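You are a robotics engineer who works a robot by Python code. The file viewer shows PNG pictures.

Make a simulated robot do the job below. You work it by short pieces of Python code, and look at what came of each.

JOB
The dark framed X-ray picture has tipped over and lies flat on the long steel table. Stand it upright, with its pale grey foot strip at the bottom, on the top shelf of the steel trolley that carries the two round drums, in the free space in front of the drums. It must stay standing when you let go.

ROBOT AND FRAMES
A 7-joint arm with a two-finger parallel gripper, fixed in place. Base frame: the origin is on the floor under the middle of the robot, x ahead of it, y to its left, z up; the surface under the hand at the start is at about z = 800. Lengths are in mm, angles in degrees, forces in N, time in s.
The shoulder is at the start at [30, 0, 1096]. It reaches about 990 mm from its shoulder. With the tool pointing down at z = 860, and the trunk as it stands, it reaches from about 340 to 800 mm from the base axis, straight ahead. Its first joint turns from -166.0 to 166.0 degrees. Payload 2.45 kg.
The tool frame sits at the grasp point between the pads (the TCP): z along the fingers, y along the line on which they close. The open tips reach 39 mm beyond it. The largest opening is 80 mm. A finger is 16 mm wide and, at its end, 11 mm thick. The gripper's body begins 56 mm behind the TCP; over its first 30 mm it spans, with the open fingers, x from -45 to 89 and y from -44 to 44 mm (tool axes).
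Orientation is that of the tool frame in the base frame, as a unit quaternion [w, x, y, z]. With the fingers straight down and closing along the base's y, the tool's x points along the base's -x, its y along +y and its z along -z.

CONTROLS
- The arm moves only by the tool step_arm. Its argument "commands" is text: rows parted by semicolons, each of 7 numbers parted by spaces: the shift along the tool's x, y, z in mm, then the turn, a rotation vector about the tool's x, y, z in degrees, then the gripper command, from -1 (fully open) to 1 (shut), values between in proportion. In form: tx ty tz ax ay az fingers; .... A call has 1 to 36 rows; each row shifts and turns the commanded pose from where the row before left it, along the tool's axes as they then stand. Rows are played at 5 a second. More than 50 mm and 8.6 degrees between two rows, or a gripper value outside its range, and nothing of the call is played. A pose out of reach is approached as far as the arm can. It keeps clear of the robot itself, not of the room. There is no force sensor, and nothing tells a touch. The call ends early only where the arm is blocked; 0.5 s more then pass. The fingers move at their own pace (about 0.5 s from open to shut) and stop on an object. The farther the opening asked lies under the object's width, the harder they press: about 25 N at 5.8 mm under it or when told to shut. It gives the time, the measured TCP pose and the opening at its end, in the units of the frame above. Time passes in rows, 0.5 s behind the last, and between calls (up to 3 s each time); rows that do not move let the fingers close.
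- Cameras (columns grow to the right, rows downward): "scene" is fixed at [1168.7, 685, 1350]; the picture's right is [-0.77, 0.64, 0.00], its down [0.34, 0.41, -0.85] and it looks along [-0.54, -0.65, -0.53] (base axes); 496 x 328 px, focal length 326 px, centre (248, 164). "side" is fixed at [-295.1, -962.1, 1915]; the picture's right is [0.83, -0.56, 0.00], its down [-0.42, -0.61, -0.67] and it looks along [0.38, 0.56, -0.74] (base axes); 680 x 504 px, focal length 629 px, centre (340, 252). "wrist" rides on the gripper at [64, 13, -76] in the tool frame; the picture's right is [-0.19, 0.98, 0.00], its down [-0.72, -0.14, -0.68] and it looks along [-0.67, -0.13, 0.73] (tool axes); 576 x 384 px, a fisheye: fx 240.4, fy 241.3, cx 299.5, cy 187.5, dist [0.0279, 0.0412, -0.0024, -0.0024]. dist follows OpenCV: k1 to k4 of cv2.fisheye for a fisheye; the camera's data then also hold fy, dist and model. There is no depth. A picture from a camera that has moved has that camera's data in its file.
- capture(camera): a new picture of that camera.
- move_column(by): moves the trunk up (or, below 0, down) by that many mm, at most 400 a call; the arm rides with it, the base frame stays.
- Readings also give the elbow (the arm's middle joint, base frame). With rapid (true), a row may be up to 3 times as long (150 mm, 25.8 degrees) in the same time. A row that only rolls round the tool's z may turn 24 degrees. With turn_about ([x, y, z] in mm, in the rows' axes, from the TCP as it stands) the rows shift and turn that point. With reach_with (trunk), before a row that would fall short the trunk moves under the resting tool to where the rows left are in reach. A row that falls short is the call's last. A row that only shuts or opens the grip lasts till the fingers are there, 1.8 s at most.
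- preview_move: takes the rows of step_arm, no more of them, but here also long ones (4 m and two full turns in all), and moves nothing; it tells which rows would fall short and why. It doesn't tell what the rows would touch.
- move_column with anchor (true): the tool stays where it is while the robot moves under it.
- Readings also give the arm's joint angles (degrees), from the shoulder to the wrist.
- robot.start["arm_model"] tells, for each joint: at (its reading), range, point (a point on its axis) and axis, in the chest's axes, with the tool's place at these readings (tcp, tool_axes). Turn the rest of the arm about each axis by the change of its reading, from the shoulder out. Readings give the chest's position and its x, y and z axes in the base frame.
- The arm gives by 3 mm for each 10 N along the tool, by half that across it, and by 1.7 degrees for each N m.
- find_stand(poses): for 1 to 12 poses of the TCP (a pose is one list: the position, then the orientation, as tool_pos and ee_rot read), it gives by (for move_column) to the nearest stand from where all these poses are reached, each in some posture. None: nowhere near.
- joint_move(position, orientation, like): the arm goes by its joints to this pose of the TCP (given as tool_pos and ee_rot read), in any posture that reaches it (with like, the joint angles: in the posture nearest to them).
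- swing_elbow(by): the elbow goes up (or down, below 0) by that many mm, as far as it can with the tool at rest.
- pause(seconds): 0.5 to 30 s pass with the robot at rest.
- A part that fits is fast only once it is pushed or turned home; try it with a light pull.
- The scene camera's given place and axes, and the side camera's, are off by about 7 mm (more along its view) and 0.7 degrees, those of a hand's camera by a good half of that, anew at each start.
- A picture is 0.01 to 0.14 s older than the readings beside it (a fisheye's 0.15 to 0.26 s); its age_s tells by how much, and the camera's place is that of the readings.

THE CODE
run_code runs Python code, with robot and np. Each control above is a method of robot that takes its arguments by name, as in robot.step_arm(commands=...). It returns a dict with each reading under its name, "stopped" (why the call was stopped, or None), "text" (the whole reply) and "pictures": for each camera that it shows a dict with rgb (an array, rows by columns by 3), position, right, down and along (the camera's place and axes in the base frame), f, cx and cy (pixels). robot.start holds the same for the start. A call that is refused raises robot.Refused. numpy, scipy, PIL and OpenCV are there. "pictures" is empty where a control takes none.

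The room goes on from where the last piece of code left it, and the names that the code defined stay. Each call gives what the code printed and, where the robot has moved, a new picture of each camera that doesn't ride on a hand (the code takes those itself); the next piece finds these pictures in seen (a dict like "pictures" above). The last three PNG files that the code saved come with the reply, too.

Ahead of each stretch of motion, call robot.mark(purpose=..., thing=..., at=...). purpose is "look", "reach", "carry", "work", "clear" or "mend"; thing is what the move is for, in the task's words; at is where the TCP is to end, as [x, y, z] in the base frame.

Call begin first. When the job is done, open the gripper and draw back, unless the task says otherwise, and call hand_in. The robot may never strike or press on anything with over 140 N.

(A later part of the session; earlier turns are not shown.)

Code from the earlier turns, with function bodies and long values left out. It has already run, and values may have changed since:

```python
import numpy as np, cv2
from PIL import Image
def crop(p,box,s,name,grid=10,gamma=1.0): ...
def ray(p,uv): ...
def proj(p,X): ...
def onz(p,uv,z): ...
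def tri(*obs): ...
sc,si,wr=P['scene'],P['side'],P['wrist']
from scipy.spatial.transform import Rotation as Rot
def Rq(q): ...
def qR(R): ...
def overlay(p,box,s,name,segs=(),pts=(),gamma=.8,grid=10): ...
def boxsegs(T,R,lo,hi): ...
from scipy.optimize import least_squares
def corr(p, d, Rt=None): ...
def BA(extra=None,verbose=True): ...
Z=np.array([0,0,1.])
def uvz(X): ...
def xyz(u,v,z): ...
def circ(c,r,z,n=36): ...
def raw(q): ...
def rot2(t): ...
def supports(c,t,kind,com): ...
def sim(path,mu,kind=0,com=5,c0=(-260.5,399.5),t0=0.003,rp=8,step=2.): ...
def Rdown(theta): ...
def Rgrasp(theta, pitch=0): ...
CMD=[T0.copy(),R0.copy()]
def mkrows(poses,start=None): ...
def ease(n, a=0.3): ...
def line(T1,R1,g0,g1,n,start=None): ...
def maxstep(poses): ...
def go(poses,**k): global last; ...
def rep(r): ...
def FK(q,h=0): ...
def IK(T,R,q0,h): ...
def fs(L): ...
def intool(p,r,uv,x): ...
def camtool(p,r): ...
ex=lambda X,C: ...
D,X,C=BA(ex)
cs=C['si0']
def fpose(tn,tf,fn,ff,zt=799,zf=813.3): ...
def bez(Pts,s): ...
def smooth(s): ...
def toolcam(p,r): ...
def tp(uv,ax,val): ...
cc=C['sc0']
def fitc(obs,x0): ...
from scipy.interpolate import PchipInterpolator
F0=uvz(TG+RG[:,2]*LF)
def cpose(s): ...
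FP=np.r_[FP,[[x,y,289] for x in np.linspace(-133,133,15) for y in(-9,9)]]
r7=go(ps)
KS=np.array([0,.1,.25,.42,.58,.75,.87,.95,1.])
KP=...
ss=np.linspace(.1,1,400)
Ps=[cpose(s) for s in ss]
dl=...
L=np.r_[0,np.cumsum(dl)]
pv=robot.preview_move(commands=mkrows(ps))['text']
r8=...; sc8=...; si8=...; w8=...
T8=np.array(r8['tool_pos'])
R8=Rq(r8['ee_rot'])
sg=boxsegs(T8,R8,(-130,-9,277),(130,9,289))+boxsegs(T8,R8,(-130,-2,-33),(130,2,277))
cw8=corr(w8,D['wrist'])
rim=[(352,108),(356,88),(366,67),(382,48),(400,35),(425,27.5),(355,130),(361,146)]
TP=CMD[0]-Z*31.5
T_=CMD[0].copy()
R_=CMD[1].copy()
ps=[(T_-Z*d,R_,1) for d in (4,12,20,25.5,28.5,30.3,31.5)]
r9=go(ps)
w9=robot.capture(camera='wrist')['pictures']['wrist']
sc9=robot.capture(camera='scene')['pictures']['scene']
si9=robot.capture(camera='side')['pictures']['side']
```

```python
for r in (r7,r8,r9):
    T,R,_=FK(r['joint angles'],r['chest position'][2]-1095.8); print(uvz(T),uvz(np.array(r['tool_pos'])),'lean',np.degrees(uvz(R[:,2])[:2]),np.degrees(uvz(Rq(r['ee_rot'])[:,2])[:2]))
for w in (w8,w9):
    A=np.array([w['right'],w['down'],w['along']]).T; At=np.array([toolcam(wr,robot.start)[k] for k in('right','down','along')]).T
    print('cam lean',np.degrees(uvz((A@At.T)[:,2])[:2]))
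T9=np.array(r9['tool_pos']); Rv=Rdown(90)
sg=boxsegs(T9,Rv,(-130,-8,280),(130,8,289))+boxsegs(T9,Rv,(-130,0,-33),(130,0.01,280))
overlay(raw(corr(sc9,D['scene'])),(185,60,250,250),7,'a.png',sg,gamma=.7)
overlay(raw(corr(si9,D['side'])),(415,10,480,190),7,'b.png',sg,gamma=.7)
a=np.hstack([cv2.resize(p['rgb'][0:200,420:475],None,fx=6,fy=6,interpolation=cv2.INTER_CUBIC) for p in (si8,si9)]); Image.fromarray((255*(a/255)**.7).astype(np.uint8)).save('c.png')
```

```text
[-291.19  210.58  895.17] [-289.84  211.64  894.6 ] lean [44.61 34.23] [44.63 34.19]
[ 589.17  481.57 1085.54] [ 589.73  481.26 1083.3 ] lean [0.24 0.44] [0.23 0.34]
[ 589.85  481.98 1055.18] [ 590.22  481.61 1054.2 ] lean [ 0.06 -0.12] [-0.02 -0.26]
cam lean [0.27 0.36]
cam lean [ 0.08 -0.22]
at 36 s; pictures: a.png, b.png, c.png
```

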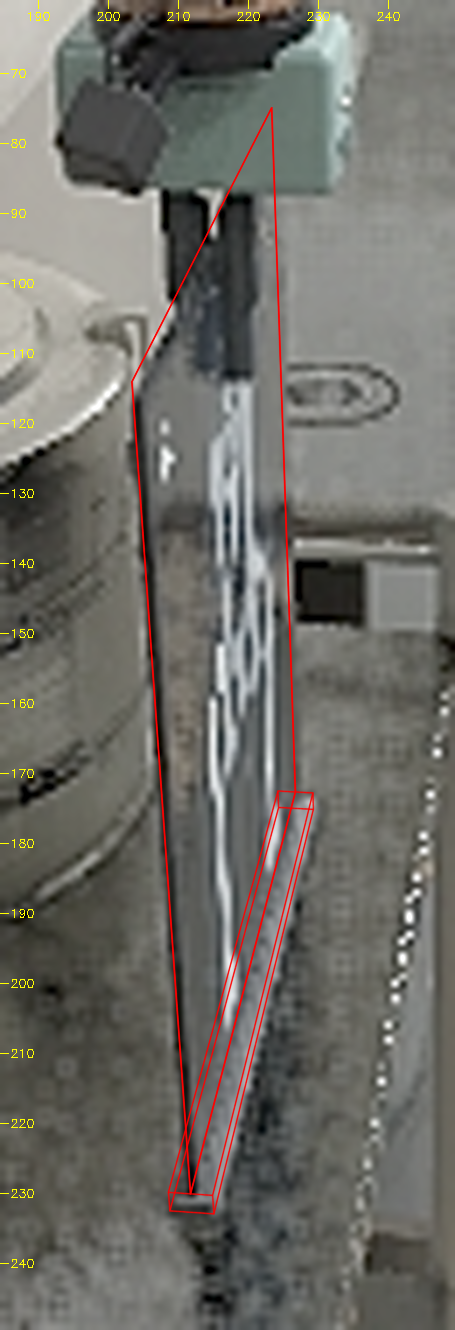

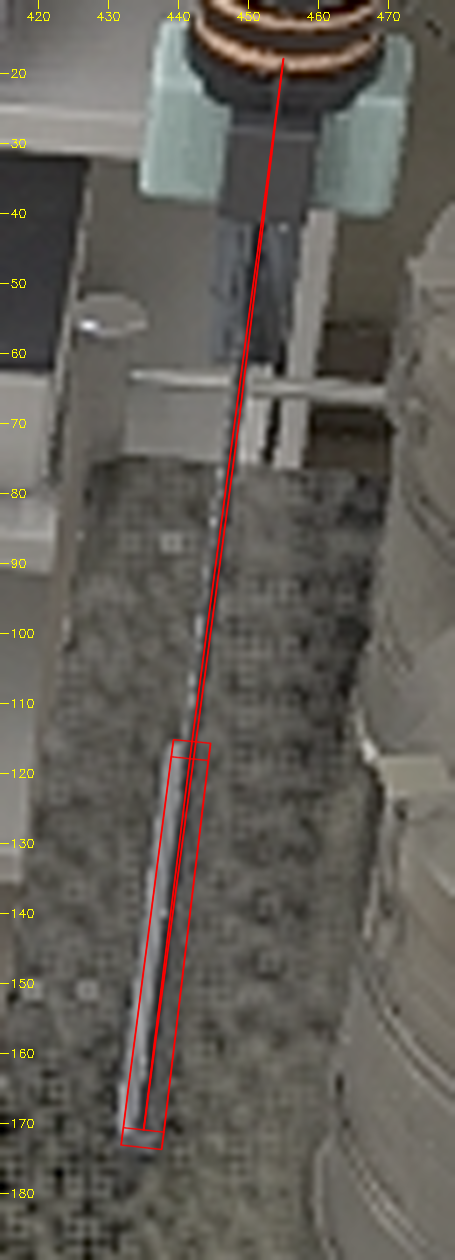

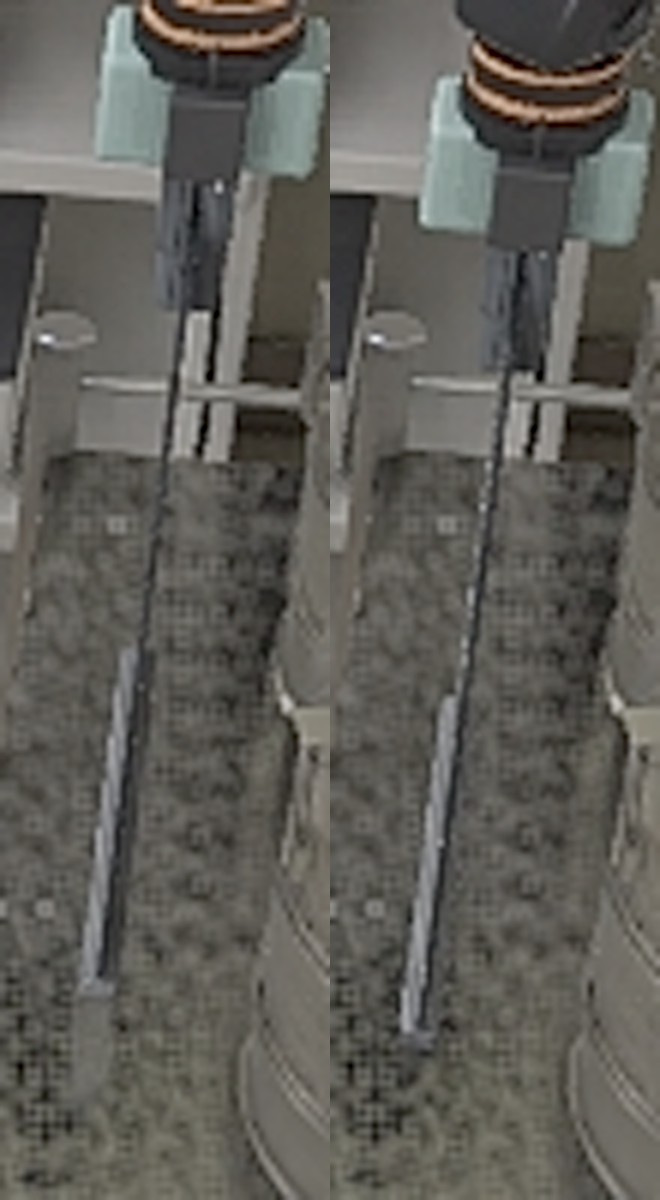

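```python
T_=CMD[0].copy()
r10=go([(T_-Z*1.5,R_,1),(T_-Z*2.5,R_,1)])
w10=robot.capture(camera='wrist')['pictures']['wrist']; print(w10['position']-w9['position'])
T,R,_=FK(r10['joint angles'],r10['chest position'][2]-1095.8); print(uvz(T))
sc10=robot.capture(camera='scene')['pictures']['scene']
def shift(a,b,box):
    x0,y0,x1,y1=box; f=lambda p:p['rgb'][y0:y1,x0:x1].astype(np.float32).mean(2)
    W=np.eye(2,3,dtype=np.float32); _,W=cv2.findTransformECC(f(a),f(b),W,cv2.MOTION_TRANSLATION); return W[:,2]
print('hand px shift',shift(sc9,sc10,(192,62,236,88)),'picture px shift',shift(sc9,sc10,(210,150,226,210)),'wrist',shift(w9,w10,(420,140,520,240)))
```

```text
t: 36.4
tool_pos: [757.6, 77.2, 1054.2]
ee_rot: [-0.001, 0.924, 0.383, 0.0]
grip_width: 4.2
joint angles: [-8.1, 67.5, -4.7, 53.3, 5.2, 59.3, 138.6]
elbow: [415.8, 52.5, 1413.3]
joints allow a turn about the tool's z of: [40.0, -340.0]
trunk travel left (down, up): [-325.0, 215.0]
chest position: [-0.6, 1.0, 1296.7]
chest axes: [[1.0, 0.0001, 0.0002], [-0.0001, 1.0, 0.0], [-0.0002, 0.0, 1.0]]
stopped None uvz [ 590.29  481.12 1054.2 ] err uvz [0.29 1.12 6.2 ] rot err [ 0.11  0.04 -0.03]
[-0.4  0.5  0. ]
[ 590.92  481.22 1055.28]
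hand px shift [0.03 0.08] picture px shift [0.02 0.02] wrist [-0.23  0.28]
at 36 s; pictures: scene, side
```

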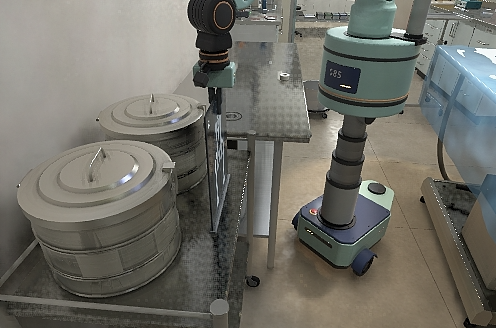

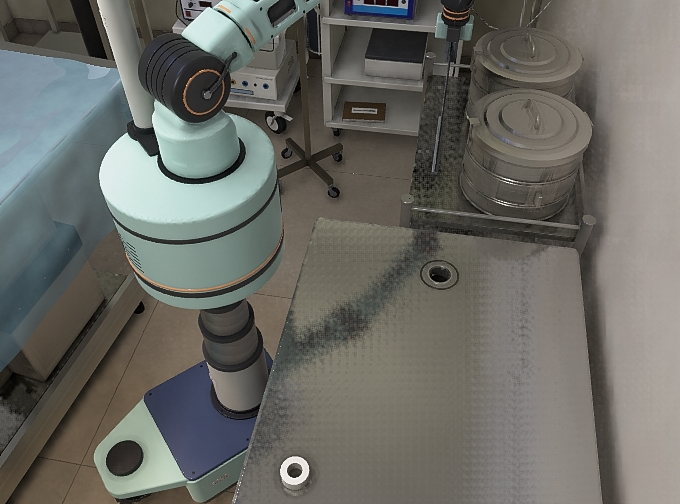

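```python
T_=CMD[0].copy()
robot.mark(purpose='clear',thing='X-ray picture',at=(T_+Z*120).round(0).tolist())
r11=go([(T_+Z*2.5,R_,1),(T_+Z*3,R_,.8),(T_+Z*3,R_,.7),(T_+Z*3,R_,.55),(T_+Z*3,R_,.4)])
w11=robot.capture(camera='wrist')['pictures']['wrist']
crop(w11,(160,0,460,300),4,'a.png',gamma=.6,grid=20)
sc11=robot.capture(camera='scene')['pictures']['scene']
crop(sc11,(170,50,280,260),6,'b.png',gamma=.7)
print('picture px shift',shift(sc10,sc11,(210,110,226,210)))
```

```text
t: 38.0
tool_pos: [757.1, 77.6, 1054.4]
ee_rot: [-0.001, 0.924, 0.383, 0.0]
grip_width: 23.9
joint angles: [-8.1, 67.5, -4.8, 53.4, 5.2, 59.3, 138.6]
elbow: [418.9, 51.1, 1413.8]
joints allow a turn about the tool's z of: [40.0, -340.0]
trunk travel left (down, up): [-325.0, 215.0]
chest position: [-0.1, 1.0, 1296.7]
chest axes: [[1.0, 0.0001, -0.0002], [-0.0001, 1.0, 0.0], [0.0002, 0.0, 1.0]]
stopped None uvz [ 590.22  480.48 1054.4 ] err uvz [0.22 0.48 3.4 ] rot err [ 0.11  0.04 -0.03]
picture px shift [0.17 0.21]
at 39 s; pictures: scene, side, a.png, b.png
```

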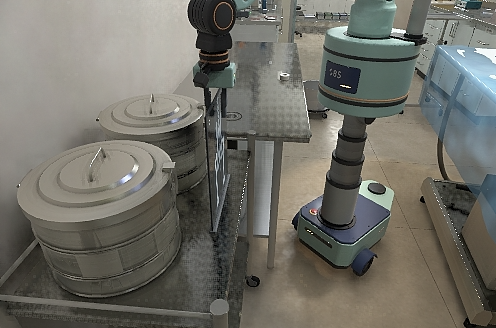

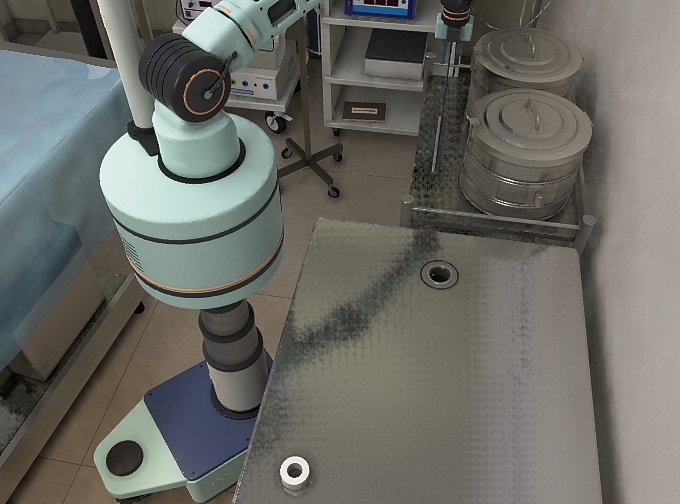

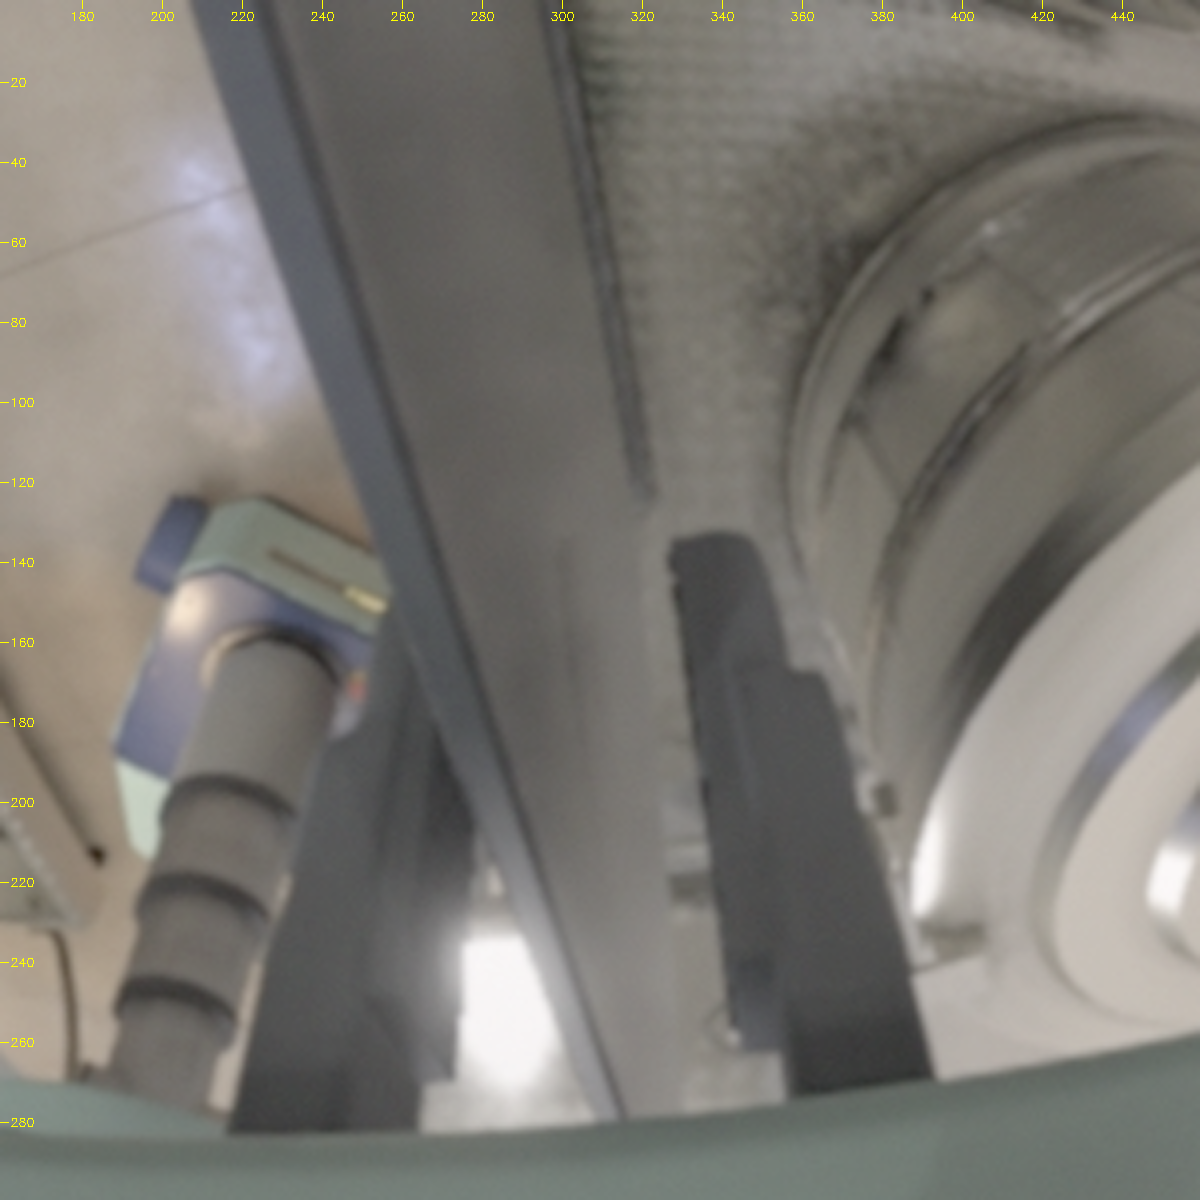

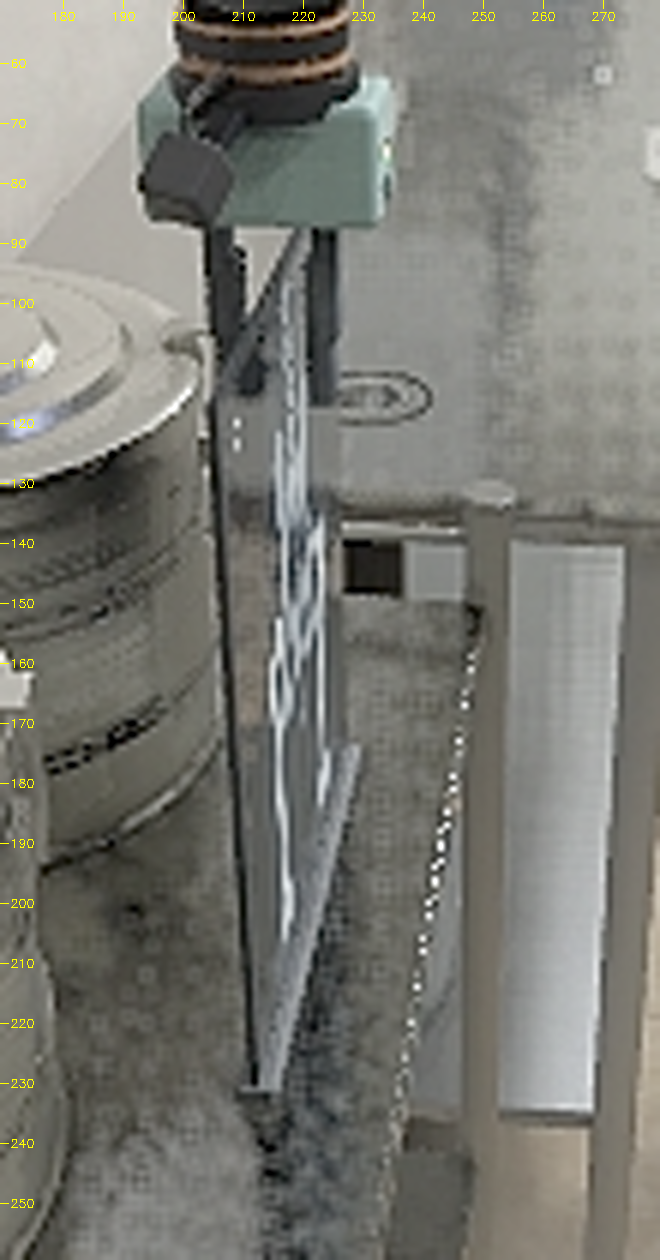

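```python
T_=CMD[0].copy(); p0=uvz(T_)
END=p0+[-70,-70,160]
robot.mark(purpose='clear',thing='X-ray picture',at=xyz(*END).round(0).tolist())
off=[(0,0,3,0),(0,0,12,-.5),(0,0,28,-1),(0,0,50,-1),(0,0,74,-1),(0,0,98,-1),(-5,-5,120,-1),(-17,-17,138,-1),(-34,-34,150,-1),(-51,-51,157,-1),(-64,-64,160,-1),(-70,-70,160,-1)]
ps=[(xyz(*(p0+o[:3])),R_,o[3]) for o in off]
pv=robot.preview_move(commands=mkrows(ps))['text']; print(pv)
if 'every row' in pv:
    r12=go(ps)
    w12=robot.capture(camera='wrist')['pictures']['wrist']
    crop(w12,(0,0,576,384),2.5,'a.png',grid=20,gamma=.8)
    sc12=robot.capture(camera='scene')['pictures']['scene']; si12=robot.capture(camera='side')['pictures']['side']
    crop(sc12,(150,20,310,260),5,'b.png',gamma=.8)
    print('picture shift',shift(sc11,sc12,(206,130,226,210)),'tape shift',shift(si,si12,(276,462,312,496)),'drum shift',shift(si,si12,(480,30,590,160)))
```

```text
every row is in reach
t: 41.5
tool_pos: [657.8, 77.5, 1213.4]
ee_rot: [0.0, 0.924, 0.382, 0.001]
grip_width: 80.3
joint angles: [-10.2, 40.5, -5.2, 81.4, 4.0, 58.3, 139.2]
elbow: [319.2, 46.5, 1579.8]
joints allow a turn about the tool's z of: [60.0, -350.0]
trunk travel left (down, up): [-325.0, 215.0]
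chest position: [0.0, 0.8, 1296.7]
chest axes: [[1.0, 0.0001, -0.0003], [-0.0001, 1.0, 0.0], [0.0003, 0.0, 1.0]]
stopped None uvz [ 519.94  410.33 1213.4 ] err uvz [-0.06  0.33  2.4 ] rot err [-0.04  0.11  0.08]
picture shift [-0.17  0.23] tape shift [ 0.03 -0.01] drum shift [ 0.1  -0.13]
at 41 s; pictures: scene, side, a.png, b.png
```

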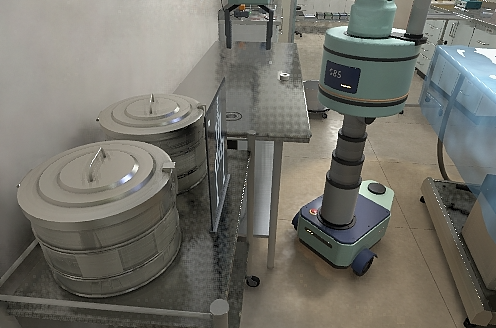

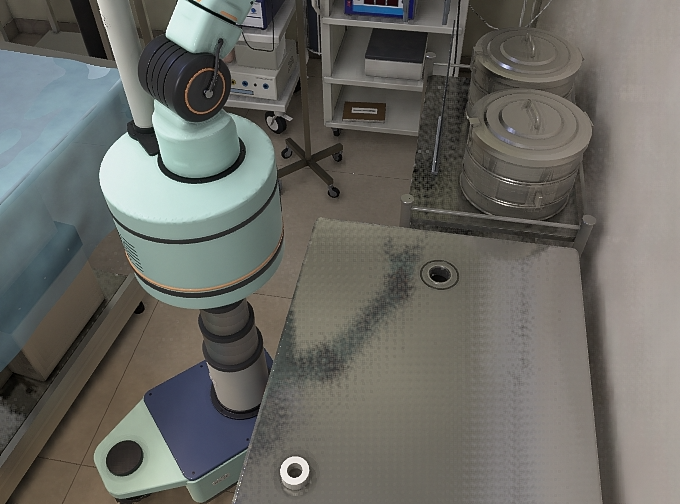

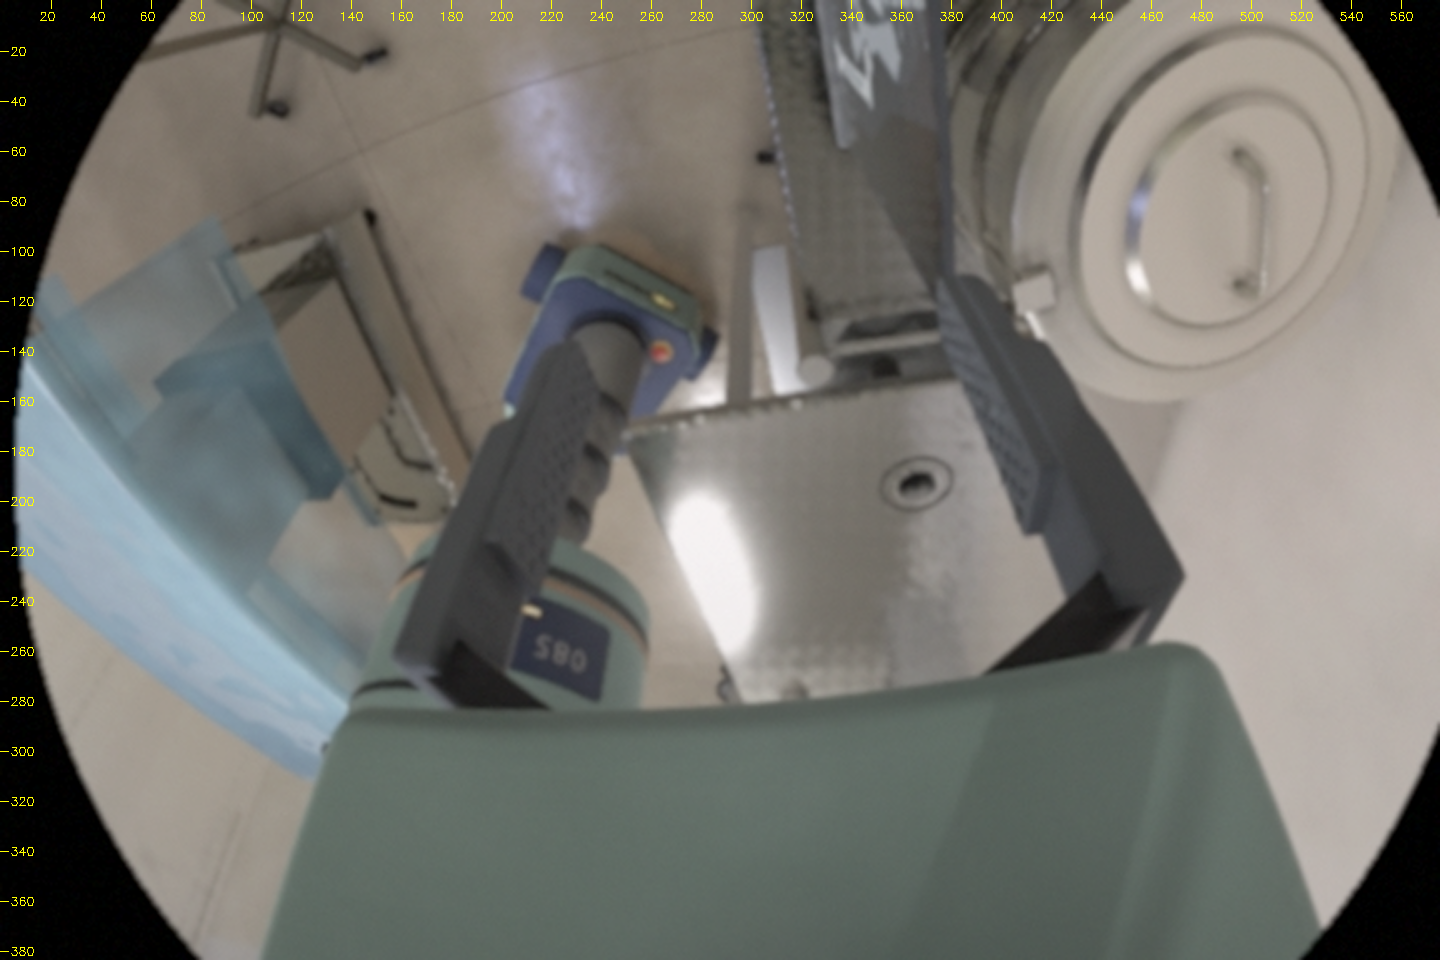

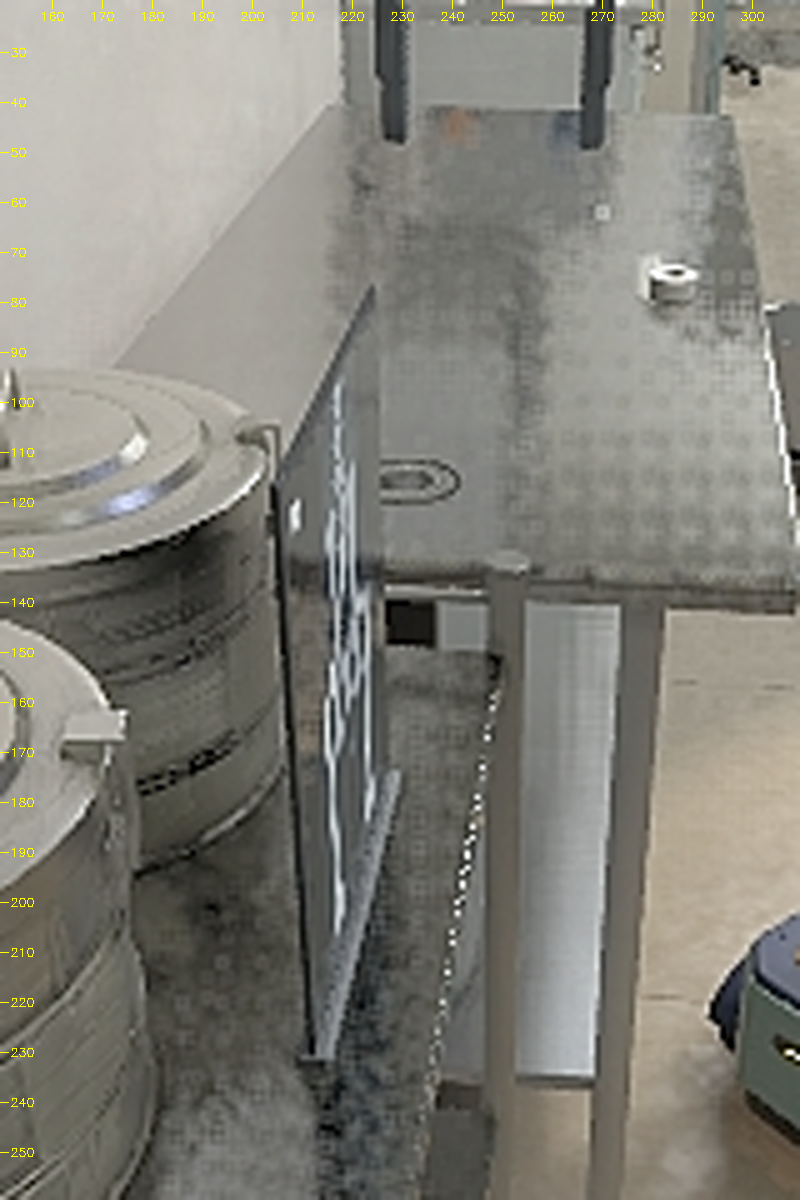

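```python
robot.pause(seconds=2)
sc13=robot.capture(camera='scene')['pictures']['scene']
print('picture shift px',shift(sc12,sc13,(202,80,230,235)))
```

```text
picture shift px [-0.    0.02]
at 43 s; pictures: scene, side
```

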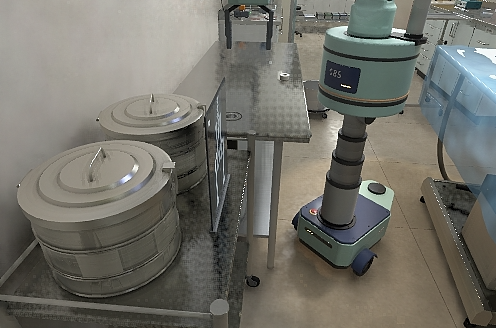

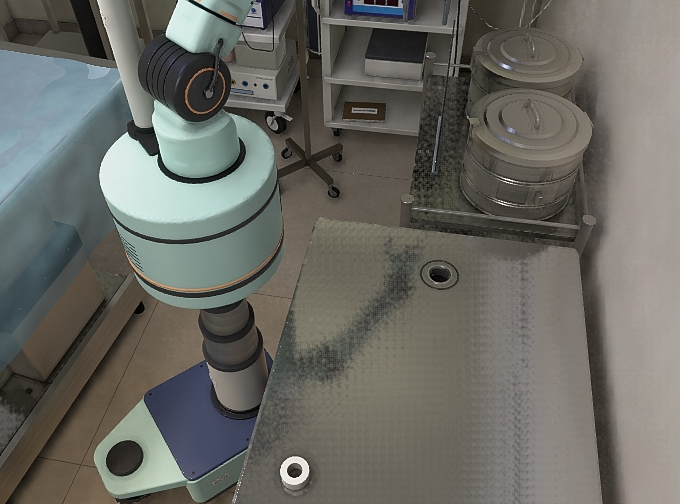

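Request:
hand_in()

```text
Handed in.
```

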